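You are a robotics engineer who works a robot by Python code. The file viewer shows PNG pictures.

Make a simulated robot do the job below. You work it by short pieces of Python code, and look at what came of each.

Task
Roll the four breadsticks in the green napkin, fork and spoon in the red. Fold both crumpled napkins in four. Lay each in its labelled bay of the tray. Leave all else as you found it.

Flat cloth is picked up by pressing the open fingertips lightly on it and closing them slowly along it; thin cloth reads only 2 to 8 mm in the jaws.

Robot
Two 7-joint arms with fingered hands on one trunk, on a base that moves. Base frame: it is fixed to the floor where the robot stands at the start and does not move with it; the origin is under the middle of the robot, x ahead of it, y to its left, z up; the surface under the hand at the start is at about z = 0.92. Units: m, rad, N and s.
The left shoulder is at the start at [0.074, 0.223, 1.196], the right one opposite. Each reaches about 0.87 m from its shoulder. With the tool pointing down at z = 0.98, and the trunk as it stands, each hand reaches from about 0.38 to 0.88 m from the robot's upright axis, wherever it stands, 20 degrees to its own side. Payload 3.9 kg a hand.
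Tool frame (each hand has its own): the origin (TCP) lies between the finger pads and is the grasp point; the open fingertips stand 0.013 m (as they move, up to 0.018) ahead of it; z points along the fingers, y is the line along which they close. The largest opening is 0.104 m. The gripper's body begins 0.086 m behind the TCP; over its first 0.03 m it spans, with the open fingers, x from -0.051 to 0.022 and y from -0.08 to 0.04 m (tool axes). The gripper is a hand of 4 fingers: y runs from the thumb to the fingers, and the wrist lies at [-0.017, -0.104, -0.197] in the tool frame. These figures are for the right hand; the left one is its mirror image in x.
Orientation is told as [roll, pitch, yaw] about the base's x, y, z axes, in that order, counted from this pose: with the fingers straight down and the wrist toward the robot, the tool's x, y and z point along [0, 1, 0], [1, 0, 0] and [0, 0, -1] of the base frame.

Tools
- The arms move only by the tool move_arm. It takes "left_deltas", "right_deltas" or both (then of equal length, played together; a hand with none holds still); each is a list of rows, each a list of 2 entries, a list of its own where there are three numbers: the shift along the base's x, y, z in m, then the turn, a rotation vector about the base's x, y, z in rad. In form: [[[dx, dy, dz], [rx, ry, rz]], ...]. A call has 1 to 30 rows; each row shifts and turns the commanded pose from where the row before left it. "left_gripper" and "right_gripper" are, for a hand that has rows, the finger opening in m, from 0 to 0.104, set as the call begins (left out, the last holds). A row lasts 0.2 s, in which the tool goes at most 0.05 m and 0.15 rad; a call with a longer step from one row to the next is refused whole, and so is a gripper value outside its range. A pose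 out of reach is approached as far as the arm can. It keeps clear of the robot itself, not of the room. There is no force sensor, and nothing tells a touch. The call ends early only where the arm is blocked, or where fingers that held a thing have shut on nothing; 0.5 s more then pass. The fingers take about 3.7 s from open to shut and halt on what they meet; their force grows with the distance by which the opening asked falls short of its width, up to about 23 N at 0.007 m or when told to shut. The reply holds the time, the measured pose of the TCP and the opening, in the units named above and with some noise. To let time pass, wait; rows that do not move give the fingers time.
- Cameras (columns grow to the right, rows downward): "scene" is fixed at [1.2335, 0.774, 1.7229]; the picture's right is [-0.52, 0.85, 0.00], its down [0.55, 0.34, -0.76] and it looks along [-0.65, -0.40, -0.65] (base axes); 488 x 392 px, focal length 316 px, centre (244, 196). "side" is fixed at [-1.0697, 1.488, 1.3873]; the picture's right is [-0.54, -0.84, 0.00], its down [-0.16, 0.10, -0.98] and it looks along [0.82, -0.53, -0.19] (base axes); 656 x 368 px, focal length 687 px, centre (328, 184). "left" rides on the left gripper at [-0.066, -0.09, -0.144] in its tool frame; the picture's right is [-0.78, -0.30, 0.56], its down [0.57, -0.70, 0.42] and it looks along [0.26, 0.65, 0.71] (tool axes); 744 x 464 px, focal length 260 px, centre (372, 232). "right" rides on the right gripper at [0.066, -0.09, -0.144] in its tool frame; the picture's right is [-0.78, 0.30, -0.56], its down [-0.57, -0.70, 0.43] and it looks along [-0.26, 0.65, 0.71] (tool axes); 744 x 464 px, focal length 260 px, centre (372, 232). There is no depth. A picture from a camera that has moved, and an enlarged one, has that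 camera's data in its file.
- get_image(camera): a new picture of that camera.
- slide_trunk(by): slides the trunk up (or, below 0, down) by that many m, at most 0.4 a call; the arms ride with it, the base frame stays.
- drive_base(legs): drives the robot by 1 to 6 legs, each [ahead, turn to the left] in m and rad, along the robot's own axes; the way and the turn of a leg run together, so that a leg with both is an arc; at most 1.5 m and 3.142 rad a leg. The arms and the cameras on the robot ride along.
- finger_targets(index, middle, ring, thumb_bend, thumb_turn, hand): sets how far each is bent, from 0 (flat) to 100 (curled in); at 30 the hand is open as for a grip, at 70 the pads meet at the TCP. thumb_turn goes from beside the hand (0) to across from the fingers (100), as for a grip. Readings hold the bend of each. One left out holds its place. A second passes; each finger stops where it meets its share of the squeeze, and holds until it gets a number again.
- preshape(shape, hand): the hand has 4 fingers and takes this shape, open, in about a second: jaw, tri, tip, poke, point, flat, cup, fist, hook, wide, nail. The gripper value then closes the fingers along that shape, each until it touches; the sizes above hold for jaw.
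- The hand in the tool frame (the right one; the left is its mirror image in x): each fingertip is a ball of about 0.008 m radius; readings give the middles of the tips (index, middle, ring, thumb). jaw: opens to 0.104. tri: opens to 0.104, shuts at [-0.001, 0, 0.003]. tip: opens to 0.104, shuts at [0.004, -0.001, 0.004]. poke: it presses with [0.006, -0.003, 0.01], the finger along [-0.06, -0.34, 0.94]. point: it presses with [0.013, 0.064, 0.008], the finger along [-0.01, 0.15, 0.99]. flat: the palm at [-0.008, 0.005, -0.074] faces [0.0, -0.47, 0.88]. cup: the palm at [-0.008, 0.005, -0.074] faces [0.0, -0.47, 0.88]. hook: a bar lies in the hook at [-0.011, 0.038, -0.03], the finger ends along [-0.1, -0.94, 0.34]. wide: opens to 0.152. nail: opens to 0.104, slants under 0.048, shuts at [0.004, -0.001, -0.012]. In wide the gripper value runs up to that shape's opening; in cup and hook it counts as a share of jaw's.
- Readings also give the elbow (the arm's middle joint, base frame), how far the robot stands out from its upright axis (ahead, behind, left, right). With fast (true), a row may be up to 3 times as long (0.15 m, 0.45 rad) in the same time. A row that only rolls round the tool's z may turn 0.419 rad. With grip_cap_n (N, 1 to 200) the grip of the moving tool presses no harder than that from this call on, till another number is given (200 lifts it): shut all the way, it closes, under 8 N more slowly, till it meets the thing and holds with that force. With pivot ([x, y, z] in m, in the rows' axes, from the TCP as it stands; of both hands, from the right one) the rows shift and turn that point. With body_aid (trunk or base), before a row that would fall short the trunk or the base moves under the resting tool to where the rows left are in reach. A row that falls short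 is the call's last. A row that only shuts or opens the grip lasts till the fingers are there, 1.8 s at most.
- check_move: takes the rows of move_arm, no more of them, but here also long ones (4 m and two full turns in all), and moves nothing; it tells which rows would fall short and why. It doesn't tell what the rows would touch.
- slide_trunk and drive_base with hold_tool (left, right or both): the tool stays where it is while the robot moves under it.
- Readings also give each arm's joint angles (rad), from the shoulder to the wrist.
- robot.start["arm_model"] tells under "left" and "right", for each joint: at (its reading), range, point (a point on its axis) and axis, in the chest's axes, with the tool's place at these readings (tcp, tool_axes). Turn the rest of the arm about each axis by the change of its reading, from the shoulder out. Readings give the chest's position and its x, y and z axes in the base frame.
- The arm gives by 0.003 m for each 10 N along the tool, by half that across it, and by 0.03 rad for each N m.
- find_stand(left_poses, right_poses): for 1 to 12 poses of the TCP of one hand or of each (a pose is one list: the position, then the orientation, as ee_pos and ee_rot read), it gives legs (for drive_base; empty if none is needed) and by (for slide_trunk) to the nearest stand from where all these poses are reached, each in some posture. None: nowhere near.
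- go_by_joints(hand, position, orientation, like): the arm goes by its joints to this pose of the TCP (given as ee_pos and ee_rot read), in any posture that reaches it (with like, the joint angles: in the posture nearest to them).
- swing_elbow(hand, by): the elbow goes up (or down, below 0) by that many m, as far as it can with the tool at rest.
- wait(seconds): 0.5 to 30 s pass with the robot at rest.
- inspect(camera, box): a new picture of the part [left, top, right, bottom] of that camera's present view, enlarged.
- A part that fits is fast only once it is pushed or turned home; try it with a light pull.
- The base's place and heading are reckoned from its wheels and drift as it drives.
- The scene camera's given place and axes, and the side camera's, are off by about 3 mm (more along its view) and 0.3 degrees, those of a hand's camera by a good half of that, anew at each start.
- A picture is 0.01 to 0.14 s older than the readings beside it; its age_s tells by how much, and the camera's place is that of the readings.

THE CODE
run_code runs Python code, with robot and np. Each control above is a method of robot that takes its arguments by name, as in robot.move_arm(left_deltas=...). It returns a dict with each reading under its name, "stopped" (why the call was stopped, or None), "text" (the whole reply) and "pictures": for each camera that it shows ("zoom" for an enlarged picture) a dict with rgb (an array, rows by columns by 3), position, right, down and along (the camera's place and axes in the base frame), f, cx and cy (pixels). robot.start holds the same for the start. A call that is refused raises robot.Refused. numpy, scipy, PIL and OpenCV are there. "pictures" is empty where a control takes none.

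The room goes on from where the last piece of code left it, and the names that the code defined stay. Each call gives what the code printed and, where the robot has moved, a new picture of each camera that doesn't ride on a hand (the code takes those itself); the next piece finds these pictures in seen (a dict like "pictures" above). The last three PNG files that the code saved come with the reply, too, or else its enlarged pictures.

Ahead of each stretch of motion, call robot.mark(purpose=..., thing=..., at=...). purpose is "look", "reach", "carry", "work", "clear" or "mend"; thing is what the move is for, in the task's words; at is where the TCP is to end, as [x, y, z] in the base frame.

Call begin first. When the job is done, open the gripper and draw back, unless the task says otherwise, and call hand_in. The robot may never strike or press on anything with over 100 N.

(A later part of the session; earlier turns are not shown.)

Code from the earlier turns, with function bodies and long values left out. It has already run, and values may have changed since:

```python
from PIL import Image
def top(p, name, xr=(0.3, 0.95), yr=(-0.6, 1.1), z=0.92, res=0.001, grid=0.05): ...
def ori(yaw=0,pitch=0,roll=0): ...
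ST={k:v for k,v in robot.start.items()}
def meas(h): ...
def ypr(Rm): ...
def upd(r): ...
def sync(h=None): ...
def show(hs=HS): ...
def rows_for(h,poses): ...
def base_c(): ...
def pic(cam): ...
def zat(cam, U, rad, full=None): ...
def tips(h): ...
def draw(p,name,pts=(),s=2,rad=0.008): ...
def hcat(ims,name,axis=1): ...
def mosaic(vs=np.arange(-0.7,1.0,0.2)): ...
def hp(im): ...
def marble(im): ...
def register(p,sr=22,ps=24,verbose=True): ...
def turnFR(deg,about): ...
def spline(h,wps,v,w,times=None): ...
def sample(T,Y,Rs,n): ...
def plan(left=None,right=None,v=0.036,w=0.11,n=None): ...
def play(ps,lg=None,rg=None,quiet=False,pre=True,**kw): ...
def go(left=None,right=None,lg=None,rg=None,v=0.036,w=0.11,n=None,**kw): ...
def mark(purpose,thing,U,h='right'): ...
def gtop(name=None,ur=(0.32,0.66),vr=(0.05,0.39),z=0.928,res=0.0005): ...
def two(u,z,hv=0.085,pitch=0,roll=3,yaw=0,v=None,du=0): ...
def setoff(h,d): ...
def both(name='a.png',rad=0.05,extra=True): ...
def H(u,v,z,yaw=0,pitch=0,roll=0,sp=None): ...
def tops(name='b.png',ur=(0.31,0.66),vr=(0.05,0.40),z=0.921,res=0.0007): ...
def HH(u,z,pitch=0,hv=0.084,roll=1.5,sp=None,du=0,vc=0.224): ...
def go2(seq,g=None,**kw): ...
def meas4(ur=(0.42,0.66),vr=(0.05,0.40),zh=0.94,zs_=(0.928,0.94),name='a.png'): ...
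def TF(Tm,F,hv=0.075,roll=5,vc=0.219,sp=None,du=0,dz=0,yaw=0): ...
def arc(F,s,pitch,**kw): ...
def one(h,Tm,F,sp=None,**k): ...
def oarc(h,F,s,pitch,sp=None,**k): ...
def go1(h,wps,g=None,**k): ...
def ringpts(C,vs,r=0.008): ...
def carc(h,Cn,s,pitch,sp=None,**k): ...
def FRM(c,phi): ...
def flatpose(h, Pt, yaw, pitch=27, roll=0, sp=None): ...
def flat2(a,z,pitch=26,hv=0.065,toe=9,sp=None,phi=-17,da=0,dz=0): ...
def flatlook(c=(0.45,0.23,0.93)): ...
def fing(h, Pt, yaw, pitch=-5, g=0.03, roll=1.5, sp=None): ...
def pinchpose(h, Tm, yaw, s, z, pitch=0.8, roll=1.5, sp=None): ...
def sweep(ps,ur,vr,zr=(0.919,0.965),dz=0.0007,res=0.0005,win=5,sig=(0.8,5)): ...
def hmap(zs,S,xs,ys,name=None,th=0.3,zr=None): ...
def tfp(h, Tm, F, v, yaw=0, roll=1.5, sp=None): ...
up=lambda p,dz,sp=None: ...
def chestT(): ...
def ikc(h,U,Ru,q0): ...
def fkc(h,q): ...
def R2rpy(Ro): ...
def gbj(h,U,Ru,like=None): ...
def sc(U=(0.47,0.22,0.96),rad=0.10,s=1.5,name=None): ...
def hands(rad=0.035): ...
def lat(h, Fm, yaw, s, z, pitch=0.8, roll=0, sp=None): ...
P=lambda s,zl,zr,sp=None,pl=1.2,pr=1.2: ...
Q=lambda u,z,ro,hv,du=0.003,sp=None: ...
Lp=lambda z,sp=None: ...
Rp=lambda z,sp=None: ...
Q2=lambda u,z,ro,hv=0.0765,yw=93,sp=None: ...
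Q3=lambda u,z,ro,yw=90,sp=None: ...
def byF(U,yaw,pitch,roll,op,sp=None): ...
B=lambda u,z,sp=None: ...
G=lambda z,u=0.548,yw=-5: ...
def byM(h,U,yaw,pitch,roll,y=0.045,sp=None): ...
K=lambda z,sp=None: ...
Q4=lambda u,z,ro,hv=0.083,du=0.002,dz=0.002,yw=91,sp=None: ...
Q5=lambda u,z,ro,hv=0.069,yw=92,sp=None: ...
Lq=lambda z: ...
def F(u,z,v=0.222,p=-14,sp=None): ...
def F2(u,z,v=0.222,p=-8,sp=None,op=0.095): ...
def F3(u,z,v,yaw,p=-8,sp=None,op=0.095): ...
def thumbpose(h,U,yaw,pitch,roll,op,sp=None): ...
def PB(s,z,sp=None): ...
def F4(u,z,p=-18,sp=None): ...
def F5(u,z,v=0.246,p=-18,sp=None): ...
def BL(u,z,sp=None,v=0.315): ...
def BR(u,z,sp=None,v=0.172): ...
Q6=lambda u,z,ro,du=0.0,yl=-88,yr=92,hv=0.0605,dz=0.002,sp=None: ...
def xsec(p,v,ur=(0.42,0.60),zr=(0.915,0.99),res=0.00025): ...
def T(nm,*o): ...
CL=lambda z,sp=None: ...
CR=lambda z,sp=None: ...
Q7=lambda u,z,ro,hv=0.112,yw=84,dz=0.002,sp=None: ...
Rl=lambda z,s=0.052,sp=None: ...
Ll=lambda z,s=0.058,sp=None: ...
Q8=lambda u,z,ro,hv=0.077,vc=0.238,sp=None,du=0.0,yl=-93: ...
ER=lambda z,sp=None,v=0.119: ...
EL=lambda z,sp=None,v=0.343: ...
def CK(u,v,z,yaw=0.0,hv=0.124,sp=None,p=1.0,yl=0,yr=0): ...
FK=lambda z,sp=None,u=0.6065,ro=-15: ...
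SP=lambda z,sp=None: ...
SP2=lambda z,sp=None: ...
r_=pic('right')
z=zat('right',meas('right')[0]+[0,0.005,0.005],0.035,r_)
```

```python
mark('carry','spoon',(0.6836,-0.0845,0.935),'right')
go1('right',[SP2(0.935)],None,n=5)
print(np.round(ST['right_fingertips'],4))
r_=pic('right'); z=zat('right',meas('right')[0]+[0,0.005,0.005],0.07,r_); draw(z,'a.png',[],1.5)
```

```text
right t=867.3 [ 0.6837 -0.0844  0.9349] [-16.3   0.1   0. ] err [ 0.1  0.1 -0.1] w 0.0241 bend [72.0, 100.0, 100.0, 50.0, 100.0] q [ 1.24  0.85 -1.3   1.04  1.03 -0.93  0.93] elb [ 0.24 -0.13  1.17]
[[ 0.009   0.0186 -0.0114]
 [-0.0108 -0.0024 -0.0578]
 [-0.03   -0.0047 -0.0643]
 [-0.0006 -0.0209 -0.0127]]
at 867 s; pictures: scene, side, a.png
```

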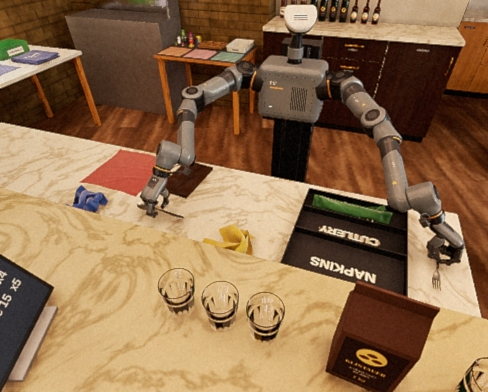

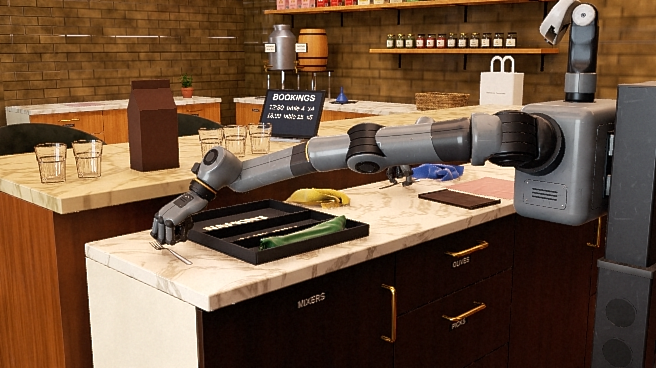

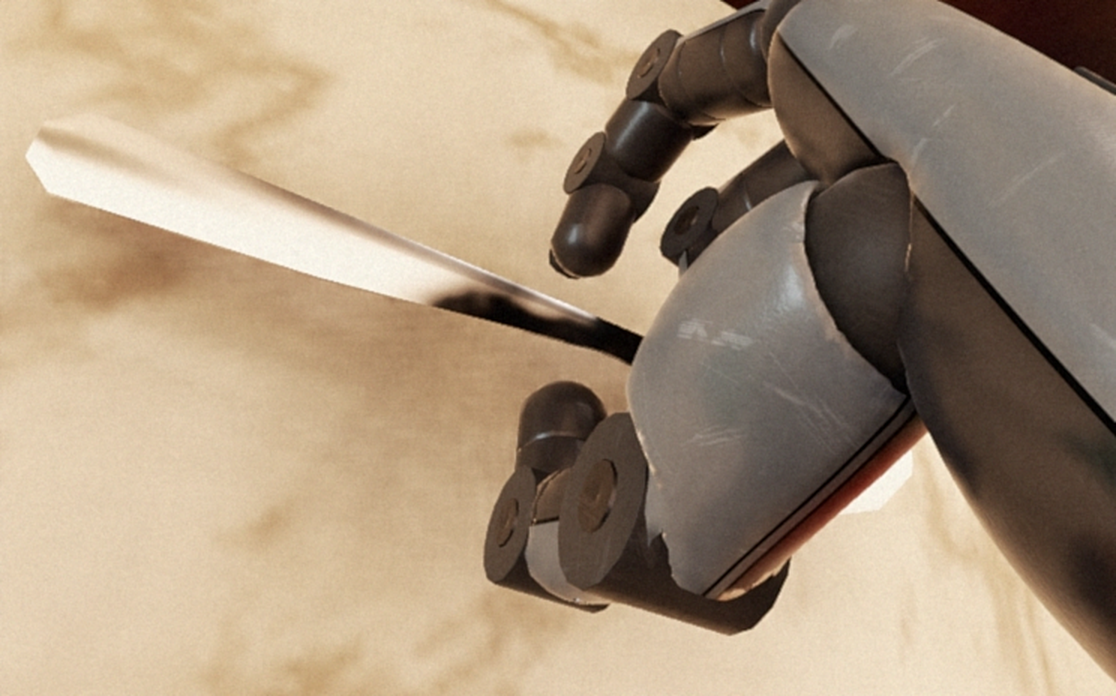

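```python
l=pic('left'); z=zat('left',meas('left')[0]+[0.01,0,-0.005],0.1,l); draw(z,'a.png',[],1.6)
im=top(z,None,(0.5,0.73),(0.80,0.92),z=0.935,res=0.00025,grid=0.02); Image.fromarray(im).save('b.png')
for yaw,ro,u in [(89,-15,0.606),(94,-16,0.604),(98,-17,0.602),(94,-15,0.6),(98,-15,0.595)]:
    print(yaw,ro,u); 
    c=robot.check_move(left_deltas=rows_for('left',plan([H(u,0.862,0.922,yaw,-2,ro)])['left'])); print(c['text'][:150])
```

```text
89 -15 0.606
left hand would fall short: row 1 (row 1: the arm is stretched; short by 0.017 m and 0.017 rad; the last pose is in reach with the trunk moved by -0.0
94 -16 0.604
left hand would fall short: row 1 (row 1: the arm is stretched; short by 0.017 m and 0.052 rad; the last pose is in reach with the trunk moved by -0.0
98 -17 0.602
left hand would fall short: row 2 (row 2: the arm is stretched; short by 0.013 m and 0.087 rad; the last pose is in reach with the trunk moved by -0.0
94 -15 0.6
left hand would fall short: row 1 (row 1: the arm is stretched; short by 0.016 m and 0.052 rad; the last pose is in reach with the trunk moved by -0.0
98 -15 0.595
left hand would fall short: row 2 (row 2: the arm is stretched; short by 0.014 m and 0.07 rad; the last pose is in reach with the trunk moved by -0.05
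at 867 s; pictures: scene, side, a.png, b.png
```

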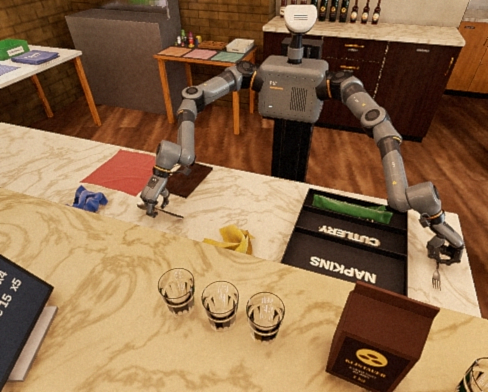

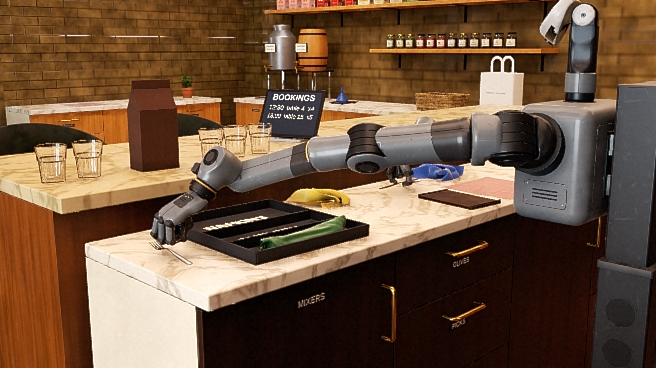

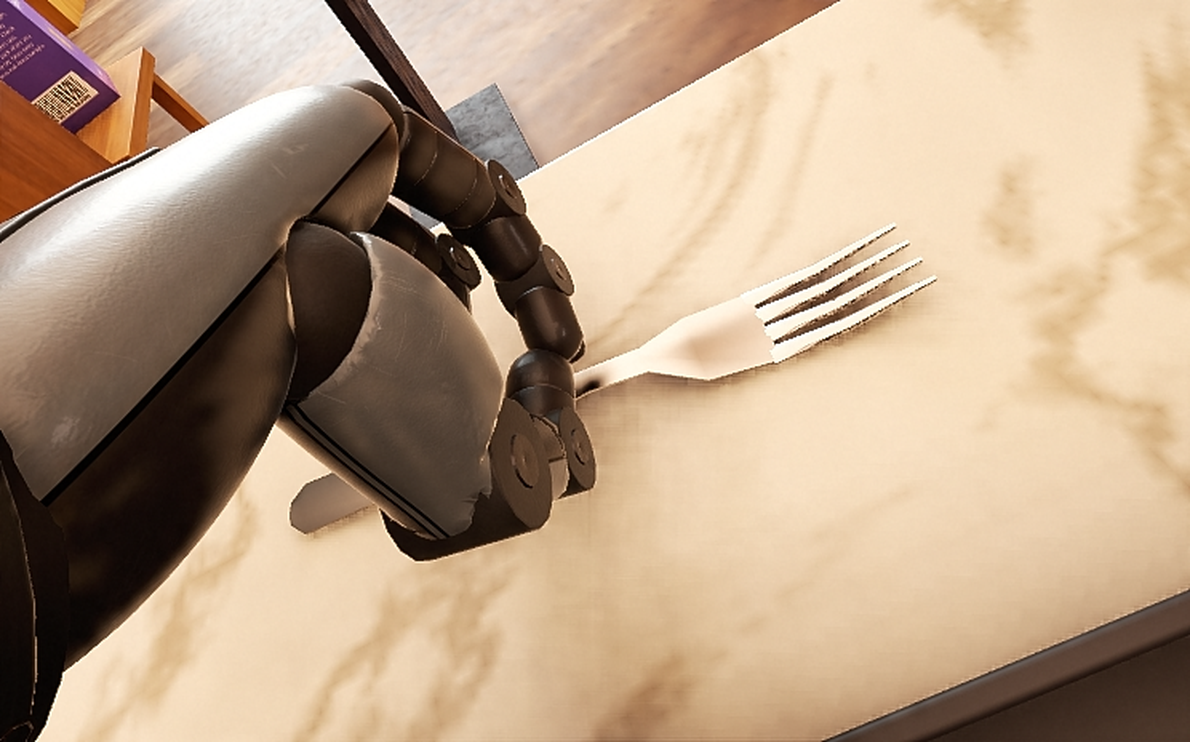

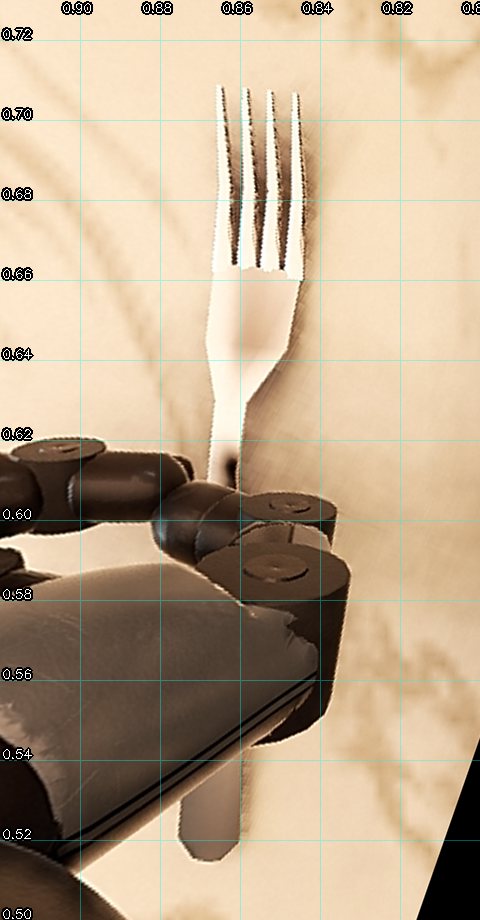

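```python
l0=l; z0=z
mark('reach','fork',meas('left')[0],'left')
r=upd(robot.drive_base(legs=[[0.08,0.0]],hold_tool='both')); print(r['text'][:300]); sync(); show(); print(base_c())
l=pic('left'); z=zat('left',meas('left')[0]+[0.01,0,-0.005],0.1,l); draw(z,'a.png',[],1.6)
im=top(z,None,(0.5,0.73),(0.80,0.92),z=0.935,res=0.00025,grid=0.02); Image.fromarray(im).save('b.png')
```

```text
t: 869.5
left_ee_pos: [0.4072, 0.977, 0.9516]
left_ee_rot: [-0.257, 0.0, 1.77]
left_grip_width: 0.0
left_shape: nail
left_bend: [76.0, 97.0, 99.0, 55.0, 100.0]
left_fingertips: [[-0.007, 0.0033, -0.0125], [0.0114, -0.0037, -0.052], [0.0307, -0.0057, -0.0597], [0.0, -0.0081, -0.0129]]
left_joint angl
left t=869.5 [0.6078 0.8599 0.9496] [ 88.8  -0.  -14.7] err [0. 0. 0.] w 0.0 bend [76.0, 97.0, 99.0, 55.0, 100.0] q [ 1.42  1.41 -1.91  1.28  1.18 -0.98  2.08] elb [0.21 0.7  1.25]
right t=869.5 [ 0.6829 -0.085   0.9341] [-16.3   0.1  -0.1] err [0. 0. 0.] w 0.0241 bend [72.0, 100.0, 100.0, 50.0, 100.0] q [ 1.12  1.15 -1.28  1.56  0.91 -1.    1.18] elb [ 0.26 -0.2   1.18]
[-0.0234  0.231   0.0021]
at 870 s; pictures: scene, side, a.png, b.png
```

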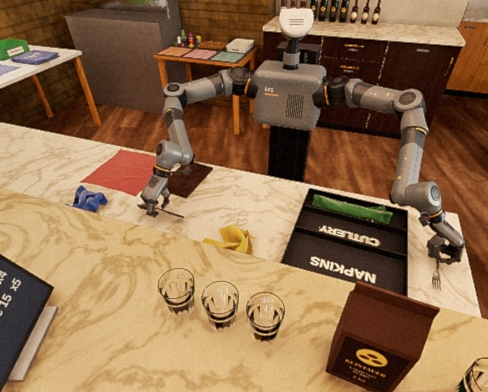

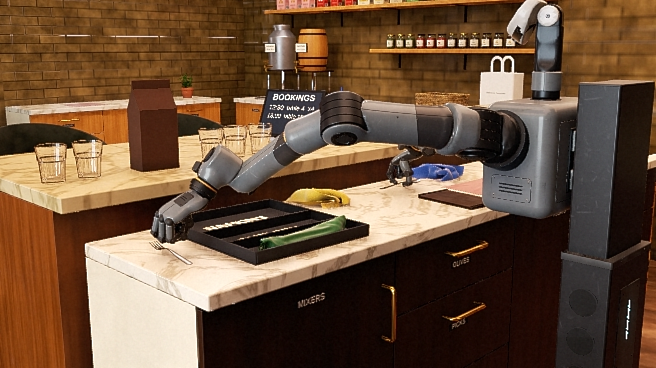

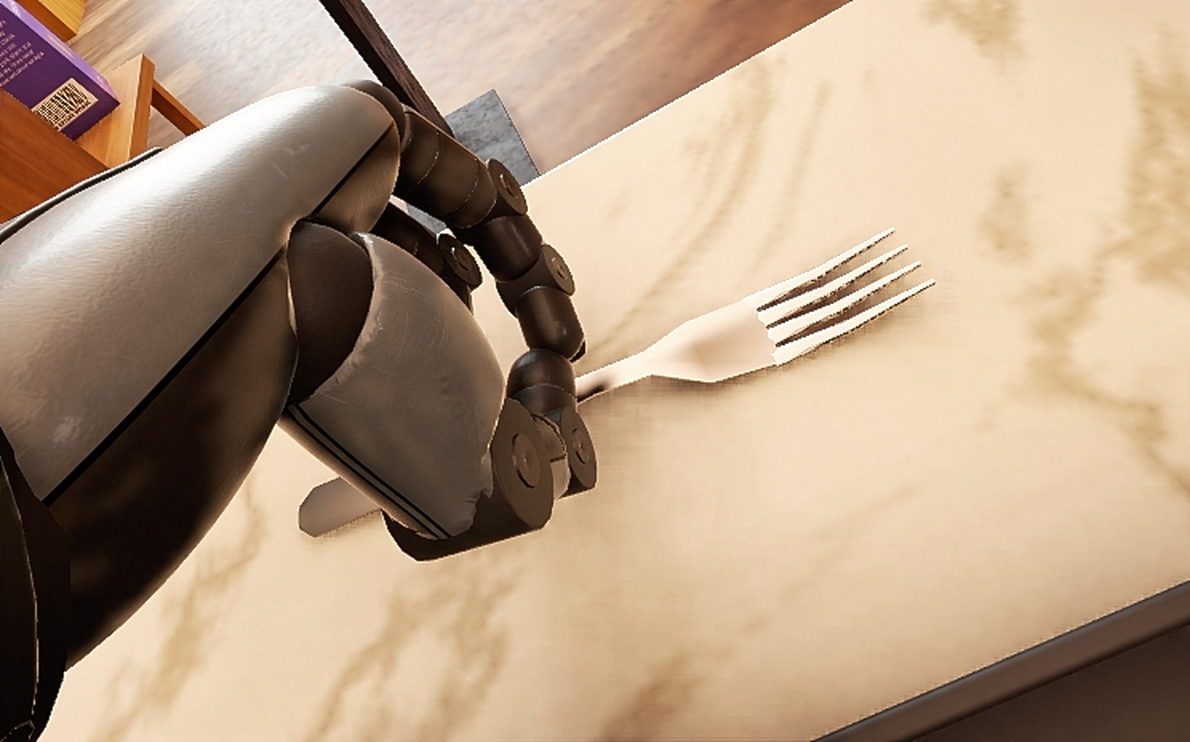

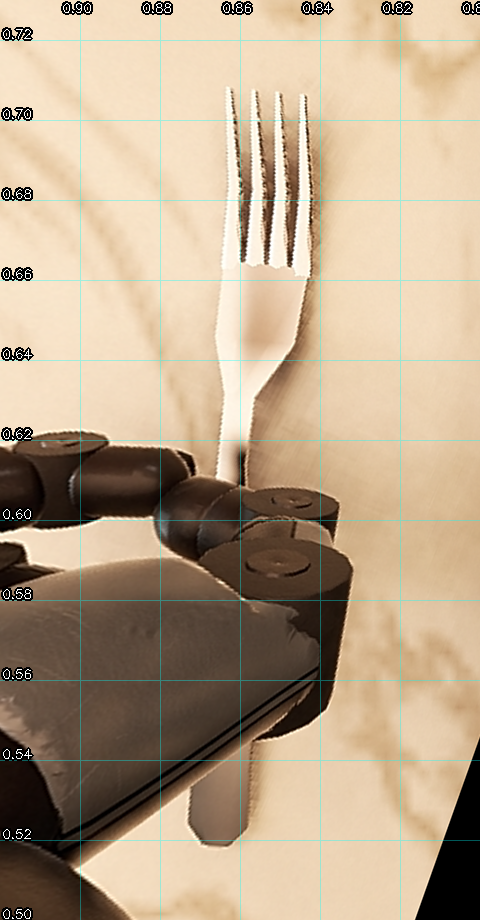

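```python
FK2=lambda z,sp=None: H(0.605,0.8615,z,98,0,-2,sp)
mark('reach','fork',(0.605,0.8615,0.919),'left')
go1('left',[FK2(0.938),FK2(0.9195,0.008)],0.034,grip_cap_n=10)
print(np.round(ST['left_fingertips'],4)); print(np.round(tips('left'),4))
l=pic('left'); z=zat('left',meas('left')[0]+[0.005,0,0.005],0.04,l); draw(z,'a.png',[],1.5)
```

```text
left t=870.9 [0.6039 0.8614 0.9233] [98.   0.1 -2.4] err [-1.1 -0.1  3.8] w 0.0348 bend [70.0, 93.0, 95.0, 50.0, 100.0] q [ 1.36  1.11 -1.88  0.86  1.4  -1.21  1.88] elb [0.28 0.65 1.21]
[[-0.0093  0.0237 -0.0125]
 [ 0.0106 -0.0047 -0.0459]
 [ 0.0299 -0.007  -0.0541]
 [-0.0004 -0.0246 -0.0146]]
[[0.6093 0.8861 0.9362]
 [0.5922 0.8549 0.9687]
 [0.5731 0.8499 0.9761]
 [0.6071 0.837  0.9379]]
at 871 s; pictures: scene, side, a.png
```

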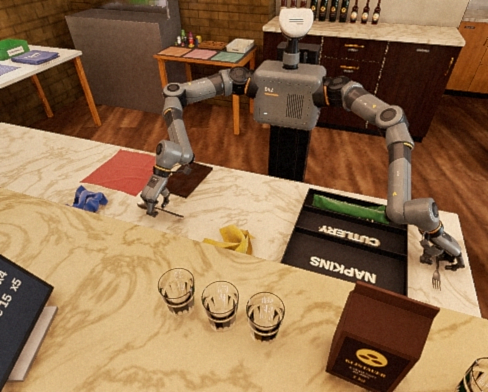

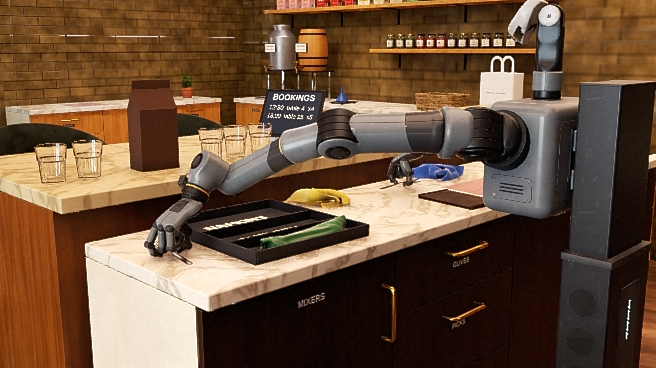

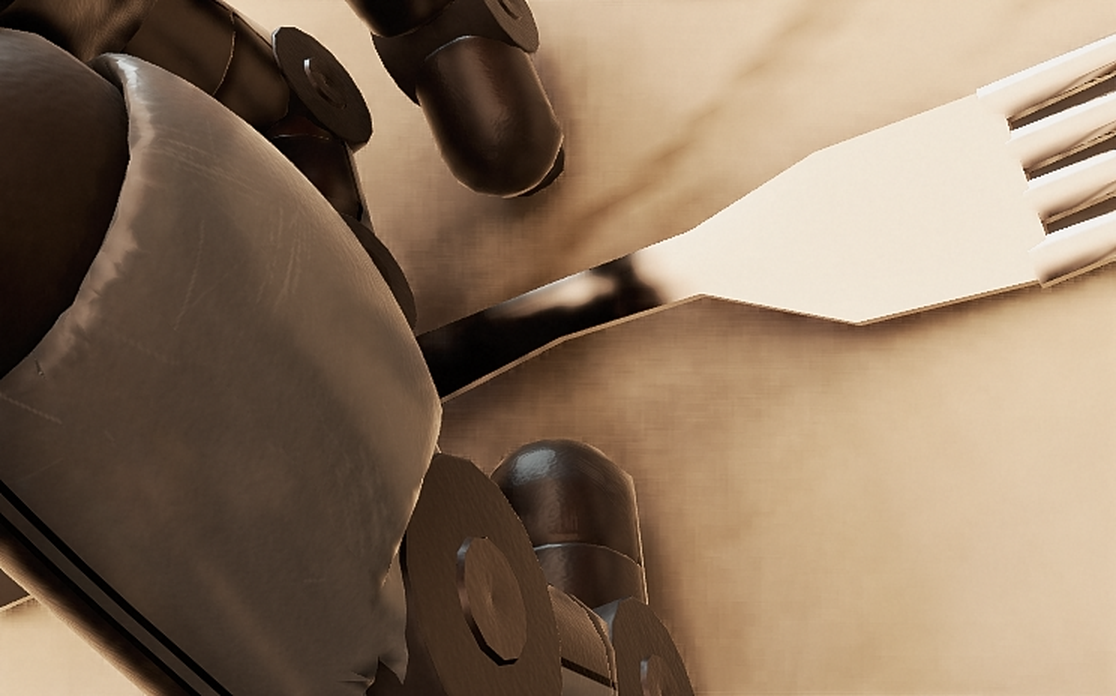

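```python
go1('left',[FK2(0.9217)],0.0,n=6,grip_cap_n=10)
print(np.round(ST['left_fingertips'],4))
l=pic('left'); z=zat('left',meas('left')[0]+[0.005,0,0.005],0.04,l); draw(z,'a.png',[],1.5)
```

```text
left t=873.5 [0.6045 0.861  0.9241] [98.   0.1 -2.3] err [-0.5 -0.5  2.4] w 0.0146 bend [73.0, 100.0, 100.0, 50.0, 100.0] q [ 1.36  1.12 -1.88  0.86  1.4  -1.21  1.88] elb [0.27 0.65 1.21]
[[-0.008   0.013  -0.0119]
 [ 0.0108 -0.0035 -0.057 ]
 [ 0.0296 -0.0062 -0.065 ]
 [-0.0009 -0.0176 -0.0129]]
at 874 s; pictures: scene, side, a.png
```

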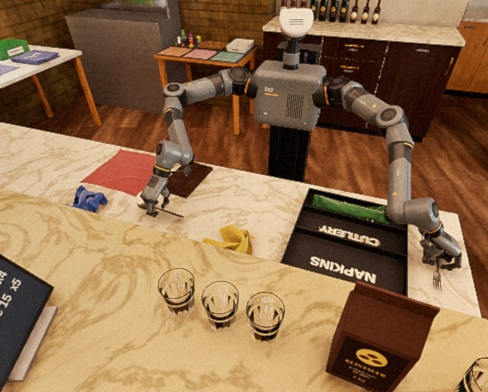

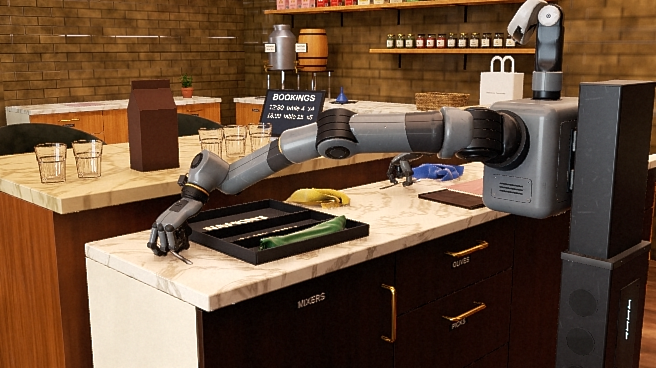

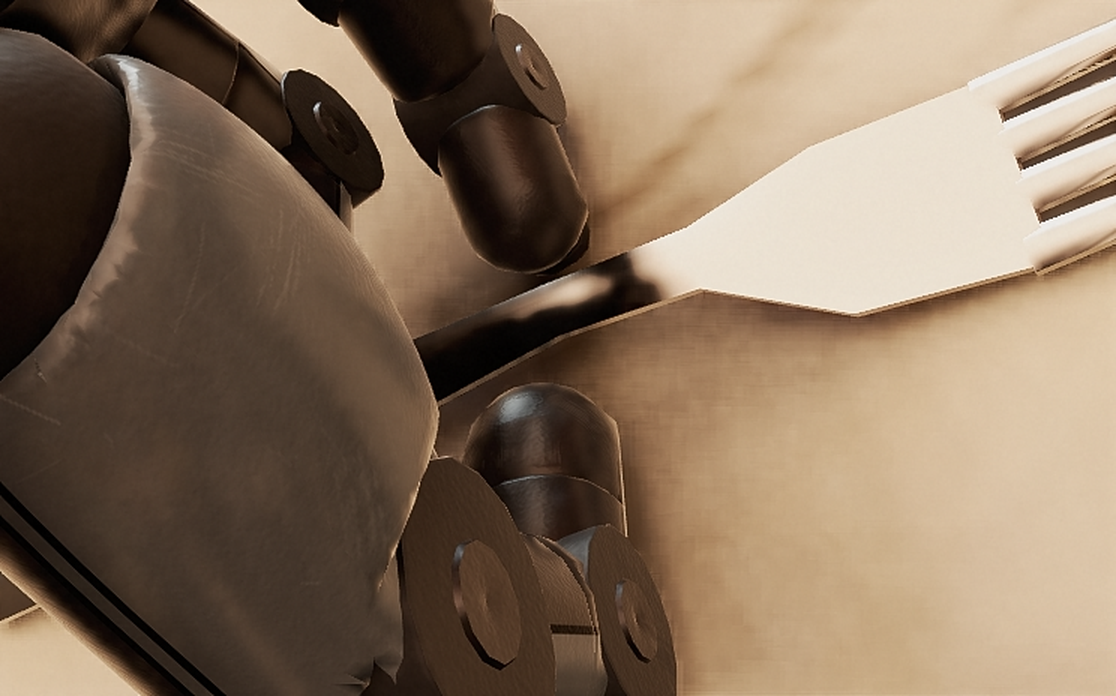

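```python
mark('carry','fork',(0.605,0.8615,0.945),'left')
go1('left',[FK2(0.945)],None,n=5)
print(np.round(ST['left_fingertips'],4))
l=pic('left'); z=zat('left',meas('left')[0]+[0.005,0,0.005],0.08,l); draw(z,'a.png',[],1.5)
```

```text
STOPPED: stopped in row 5 (left hand): the held thing left the tool; the commanded pose is now the measured one
t: 874.8
left_ee_pos: [0.4038, 0.9781, 0.9469]
left_ee_rot: [-0.038, 0.002, 1.932]
left_grip_width: 0.0
left_shape: nail
left_bend: [76.0, 94.0, 95.0, 53.0, 100.0]
left_fingertips: [[-0.0081, 0.0037, -0.0118], [0.0115, -0.0043, -0.0473], [0.0298, -0.0078, -0.0544], [-0.0001, -0.0093, -0.0127]]
left_joint angles: [1.391, 1.145, -1.866, 0.89, 1.395, -1.248, 1.868]
left_elbow: [0.124, 0.6951, 1.2249]
right_ee_pos: [0.686, 0.0731, 0.9385]
right_ee_rot: [-0.002, -0.002, -0.063]
right_grip_width: 0.0241
right_shape: nail
right_bend: [72.0, 100.0, 100.0, 50.0, 100.0]
right_fingertips: [[0.009, 0.0186
left t=874.8 [0.6047 0.8617 0.9449] [98.  -0.1 -2.2] err [-0.3  0.2 -0.1] w 0.0 bend [76.0, 94.0, 95.0, 53.0, 100.0] q [ 1.39  1.14 -1.87  0.89  1.4  -1.25  1.87] elb [0.27 0.65 1.22]
left t=875.9 [0.6047 0.8618 0.9446] [98.  -0.1 -2.2] err [-0.3  0.3 -0.4] w 0.0 bend [76.0, 97.0, 98.0, 54.0, 100.0] q [ 1.39  1.14 -1.87  0.89  1.4  -1.25  1.87] elb [0.27 0.65 1.22]
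[[-0.0068  0.003  -0.0129]
 [ 0.0105 -0.0046 -0.0512]
 [ 0.0299 -0.0065 -0.0584]
 [-0.0002 -0.0082 -0.0139]]
at 876 s; pictures: scene, side, a.png
```

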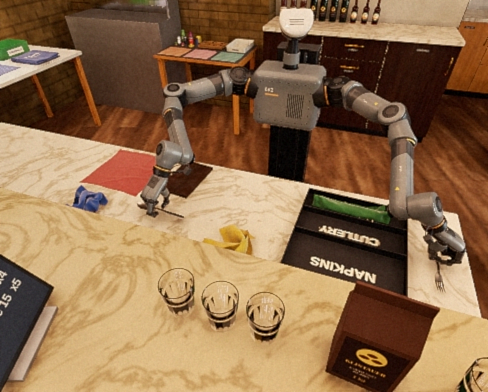

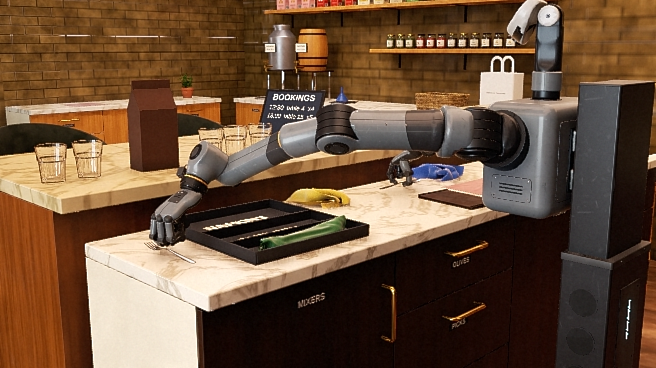

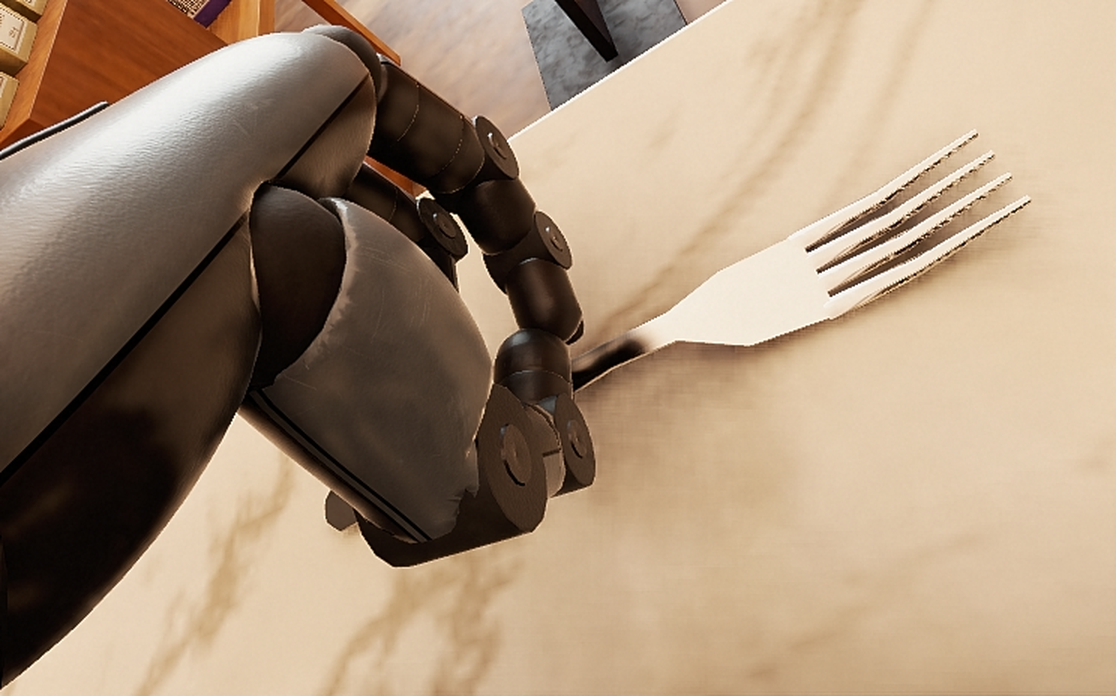

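```python
zs=zat('side',(0.61,0.853,0.93),0.03); draw(zs,'a.png',[],2)
l=pic('left'); z=zat('left',meas('left')[0]+[0.01,0,-0.005],0.1,l)
im=top(z,None,(0.5,0.73),(0.80,0.92),z=0.932,res=0.00025,grid=0.02); Image.fromarray(im).save('b.png')
```

```text
at 876 s; pictures: a.png, b.png
```

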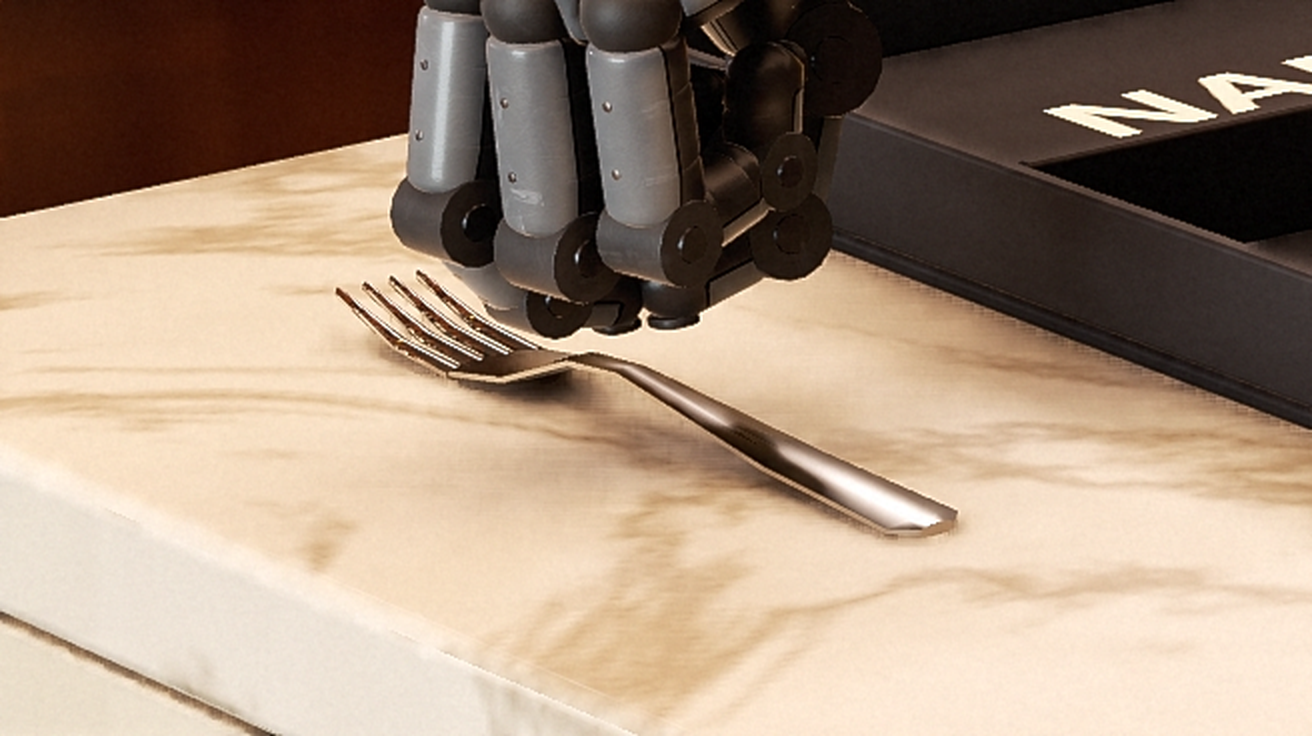

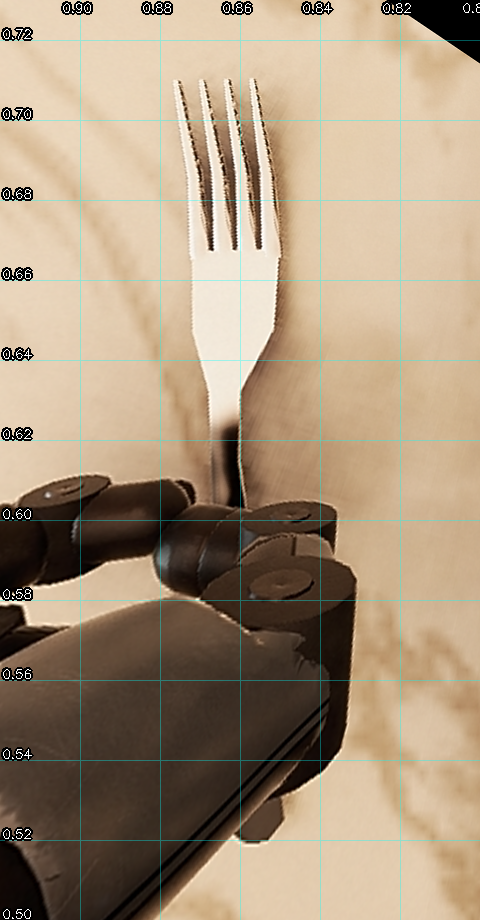

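```python
draw(z,'a.png',[],2)
zs2=zat('scene',(0.66,0.853,0.93),0.05); draw(zs2,'b.png',[],2)
```

```text
at 876 s; pictures: a.png, b.png
```

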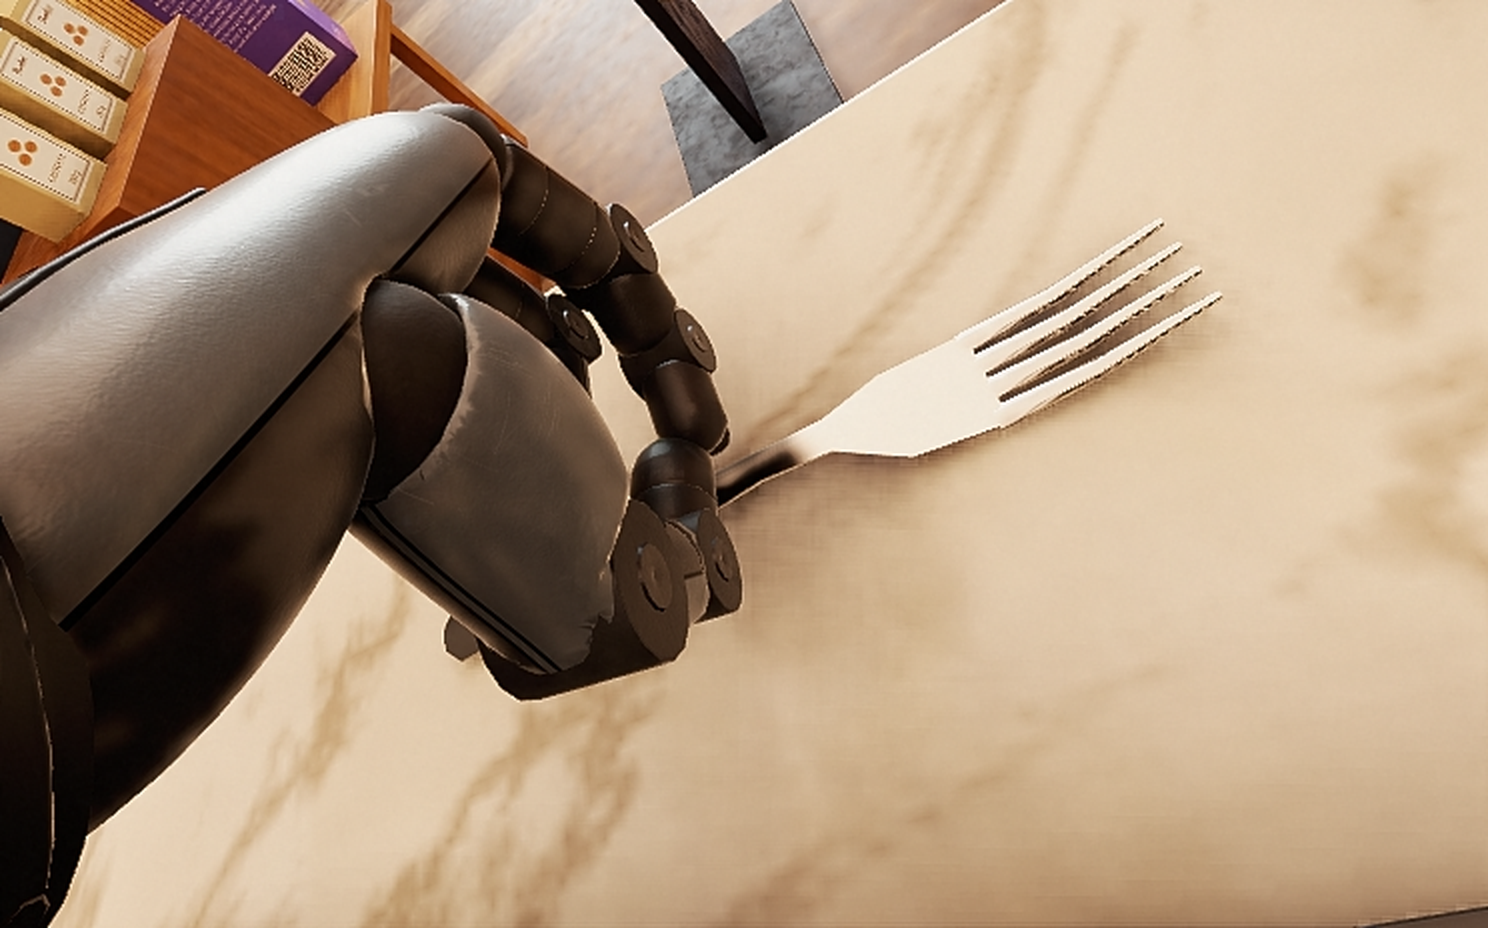

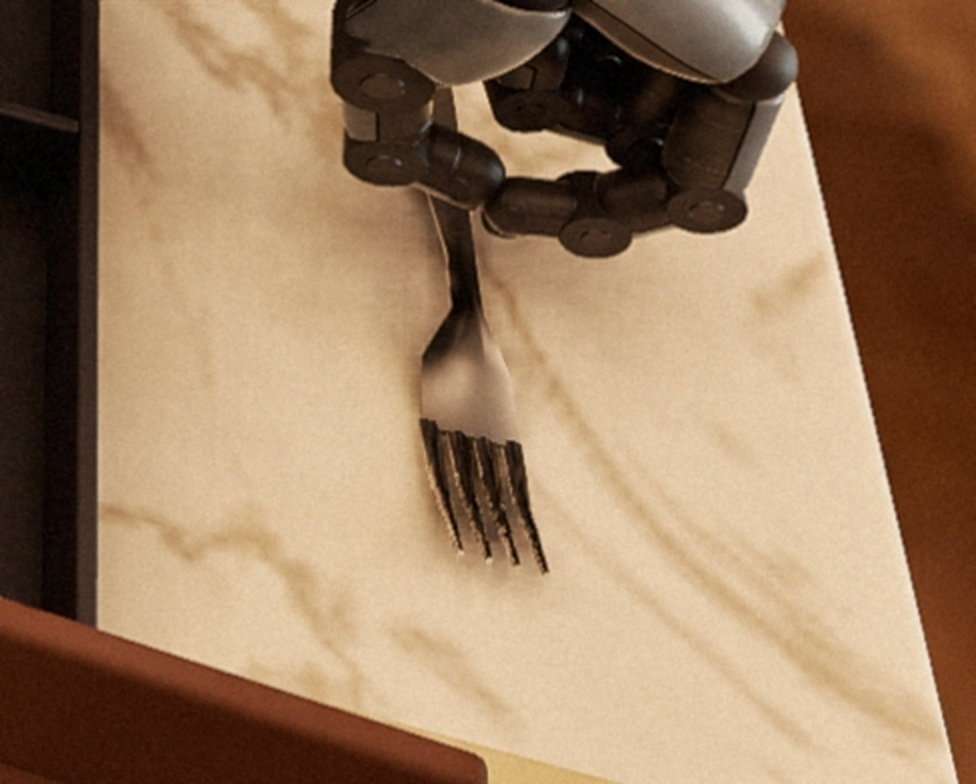

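```python
h=lambda p,x,y:(p,x/2,y/2)
A=T('tipL',h(z,1161,221),h(zs,338,289))
A=T('tipL3',h(z,1161,221),h(zs,338,289),h(zs2,546,573))
B=T('tipR',h(z,1220,294),h(zs,419,271))
C=T('baseL',h(z,955,337),h(zs,449,374))
E=T('shoulderL',h(z,877,377),h(zs,499,379))
F=T('neckL',h(z,828,416),h(zs,572,359))
G=T('end',h(z,450,640),h(zs,925,532))
```

```text
tipL [0.7064 0.8709 0.9322] [5.2 5.2]
tipL3 [0.7083 0.8675 0.9301] [8.4 2.8 6.1]
tipR [0.7071 0.8524 0.9317] [5.2 5.2]
baseL [0.6621 0.8728 0.9234] [4.7 4.7]
shoulderL [0.6438 0.8717 0.9255] [3.8 3.8]
neckL [0.6311 0.8643 0.9307] [4.9 4.9]
end [0.51   0.8603 0.9209] [0.5 0.5]
at 876 s; pictures: none, as the robot has not moved
```

```python
for yaw,ro,u in [(100,0,0.663),(95,0,0.663),(95,-5,0.663),(95,-8,0.663),(100,-8,0.663),(100,-12,0.663),(92,-5,0.661)]:
    c=robot.check_move(left_deltas=rows_for('left',plan([H(u,0.862,0.94,yaw,0,ro),H(u,0.862,0.918,yaw,0,ro)])['left'])); print(yaw,ro,u,c['text'][:230])
```

```text
100 0 0.663 left hand would fall short: row 1, 2, 3 (row 1: the arm is stretched; short by 0.01 m and 0.0 rad; no clear posture reaches the last pose from here; it does with the base 0.1 m ahead and 0.0 to the left; with body_aid the robot lo
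95 0 0.663 left hand would fall short: row 1, 2, 3 (row 1: the arm is stretched; short by 0.007 m and 0.0 rad; no clear posture reaches the last pose from here; it does with the base 0.1 m ahead and 0.0 to the left; it does with the tool tur
95 -5 0.663 left hand would fall short: row 2, 3 (row 2: the arm is stretched; short by 0.023 m and 0.035 rad; no clear posture reaches the last pose from here; it does with the base 0.1 m ahead and 0.0 to the left; it does with the tool turn
95 -8 0.663 left hand would fall short: row 2 (row 2: the arm is stretched; short by 0.011 m and 0.017 rad; no clear posture reaches the last pose from here; it does with the base 0.1 m ahead and 0.0 to the left; it does with the tool turned 
100 -8 0.663 left hand would fall short: row 2, 3 (row 2: the arm is stretched; short by 0.021 m and 0.035 rad; no clear posture reaches the last pose from here; it does with the base 0.1 m ahead and 0.0 to the left; it does with the tool turn
100 -12 0.663 left hand would fall short: row 3 (row 3: the arm is stretched; short by 0.022 m and 0.0 rad; the last pose is in reach with the trunk moved by -0.05 m; with body_aid the robot looks for a place from which the rows are in reach)
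l
92 -5 0.661 left hand would fall short: row 2 (row 2: the arm is stretched; short by 0.016 m and 0.035 rad; no clear posture reaches the last pose from here; it does with the base 0.1 m ahead and 0.0 to the left; it does with the tool turned
at 876 s; pictures: scene, side
```

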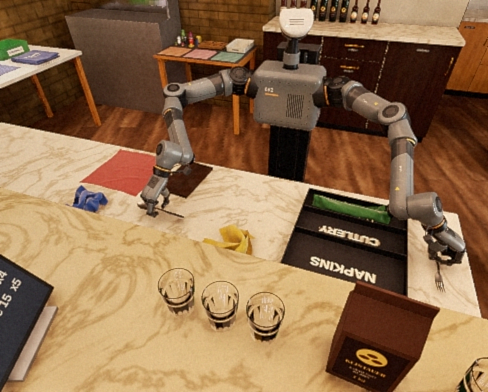

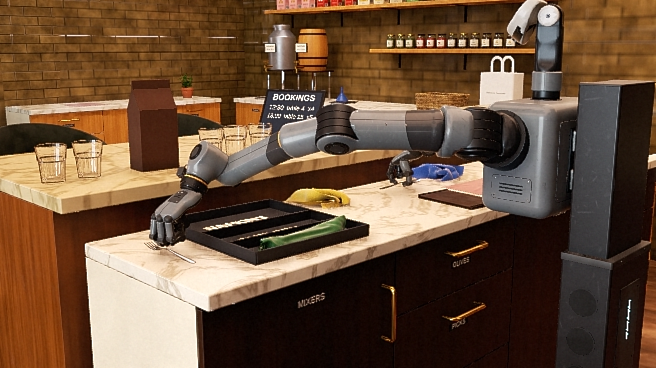

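```python
def nailpose(h,M,z,yaw,pitch=0,roll=0,sp=None):
    Rm=ori(yaw,pitch,roll); o=Rm@np.array([0.0047 if h=='right' else -0.0047,-0.0007,-0.013])
    return H(M[0]-o[0],M[1]-o[1],z,yaw,pitch,roll,sp)
for yaw,ro in [(95,-11),(95,-13),(95,-15),(98,-15),(98,-17),(92,-11)]:
    c=robot.check_move(left_deltas=rows_for('left',plan([nailpose('left',(0.669,0.862),0.942,yaw,0,ro),nailpose('left',(0.669,0.862),0.919,yaw,0,ro,0.008)])['left'])); print(yaw,ro,c['text'][:130])
print(nailpose('left',(0.669,0.862),0.92,95,0,-14)[0])
```

```text
95 -11 left hand would fall short: row 3 (row 3: the arm is stretched; short by 0.007 m and 0.0 rad; the last pose is in reach with the t
95 -13 every row is in reach
left fingertips at the last pose, as now bent (base frame): [[0.467, 0.997, 0.934], [0.444, 0.982, 0.968], [
95 -15 every row is in reach
left fingertips at the last pose, as now bent (base frame): [[0.467, 0.997, 0.934], [0.443, 0.982, 0.967], [
98 -15 every row is in reach
left fingertips at the last pose, as now bent (base frame): [[0.467, 0.997, 0.934], [0.444, 0.981, 0.967], [
98 -17 every row is in reach
left fingertips at the last pose, as now bent (base frame): [[0.467, 0.997, 0.934], [0.443, 0.98, 0.966], [0
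92 -11 every row is in reach
left fingertips at the last pose, as now bent (base frame): [[0.468, 0.997, 0.934], [0.445, 0.984, 0.969], [
(np.float64(0.6675289717537527), np.float64(0.8625739755910072), 0.92)
at 876 s; pictures: scene, side
```

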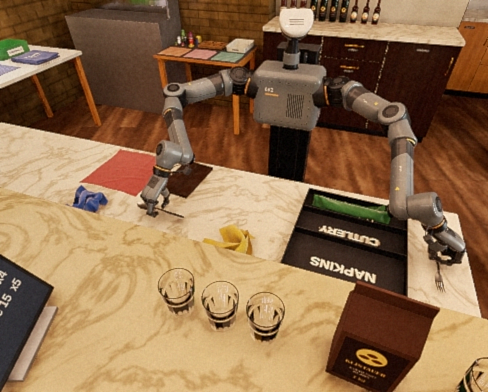

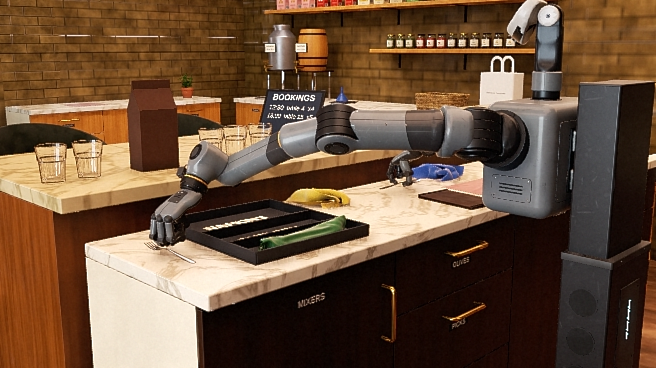

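```python
FK3=lambda z,sp=None: nailpose('left',(0.670,0.862),z,97,0,-14.5,sp)
mark('mend','fork',FK3(0.922)[0],'left')
go1('left',[FK3(0.945),FK3(0.9215,0.008)],0.037,grip_cap_n=15)
print(np.round(ST['left_fingertips'],4)); print(np.round(tips('left'),4))
l=pic('left'); z=zat('left',meas('left')[0]+[0.0,0,0.005],0.04,l); draw(z,'a.png',[],1.5)
zs=zat('side',(0.66,0.853,0.93),0.03); draw(zs,'b.png',[],1.7)
zs2=zat('scene',(0.66,0.853,0.93),0.05); draw(zs2,'c.png',[],1.7)
```

```text
left t=877.3 [0.6684 0.8622 0.9258] [ 97.   -0.  -14.9] err [-0.2 -0.4  4.3] w 0.0365 bend [68.0, 93.0, 95.0, 48.0, 100.0] q [ 1.28  0.92 -1.8   0.54  1.37 -1.03  1.89] elb [0.3  0.61 1.18]
[[-0.0087  0.0248 -0.012 ]
 [ 0.0118 -0.0039 -0.0459]
 [ 0.03   -0.0079 -0.0541]
 [-0.0007 -0.0258 -0.0144]]
[[0.6707 0.8874 0.9396]
 [0.6459 0.8555 0.9671]
 [0.6268 0.8491 0.9704]
 [0.6686 0.8362 0.9399]]
at 877 s; pictures: scene, side, a.png, b.png, c.png
```

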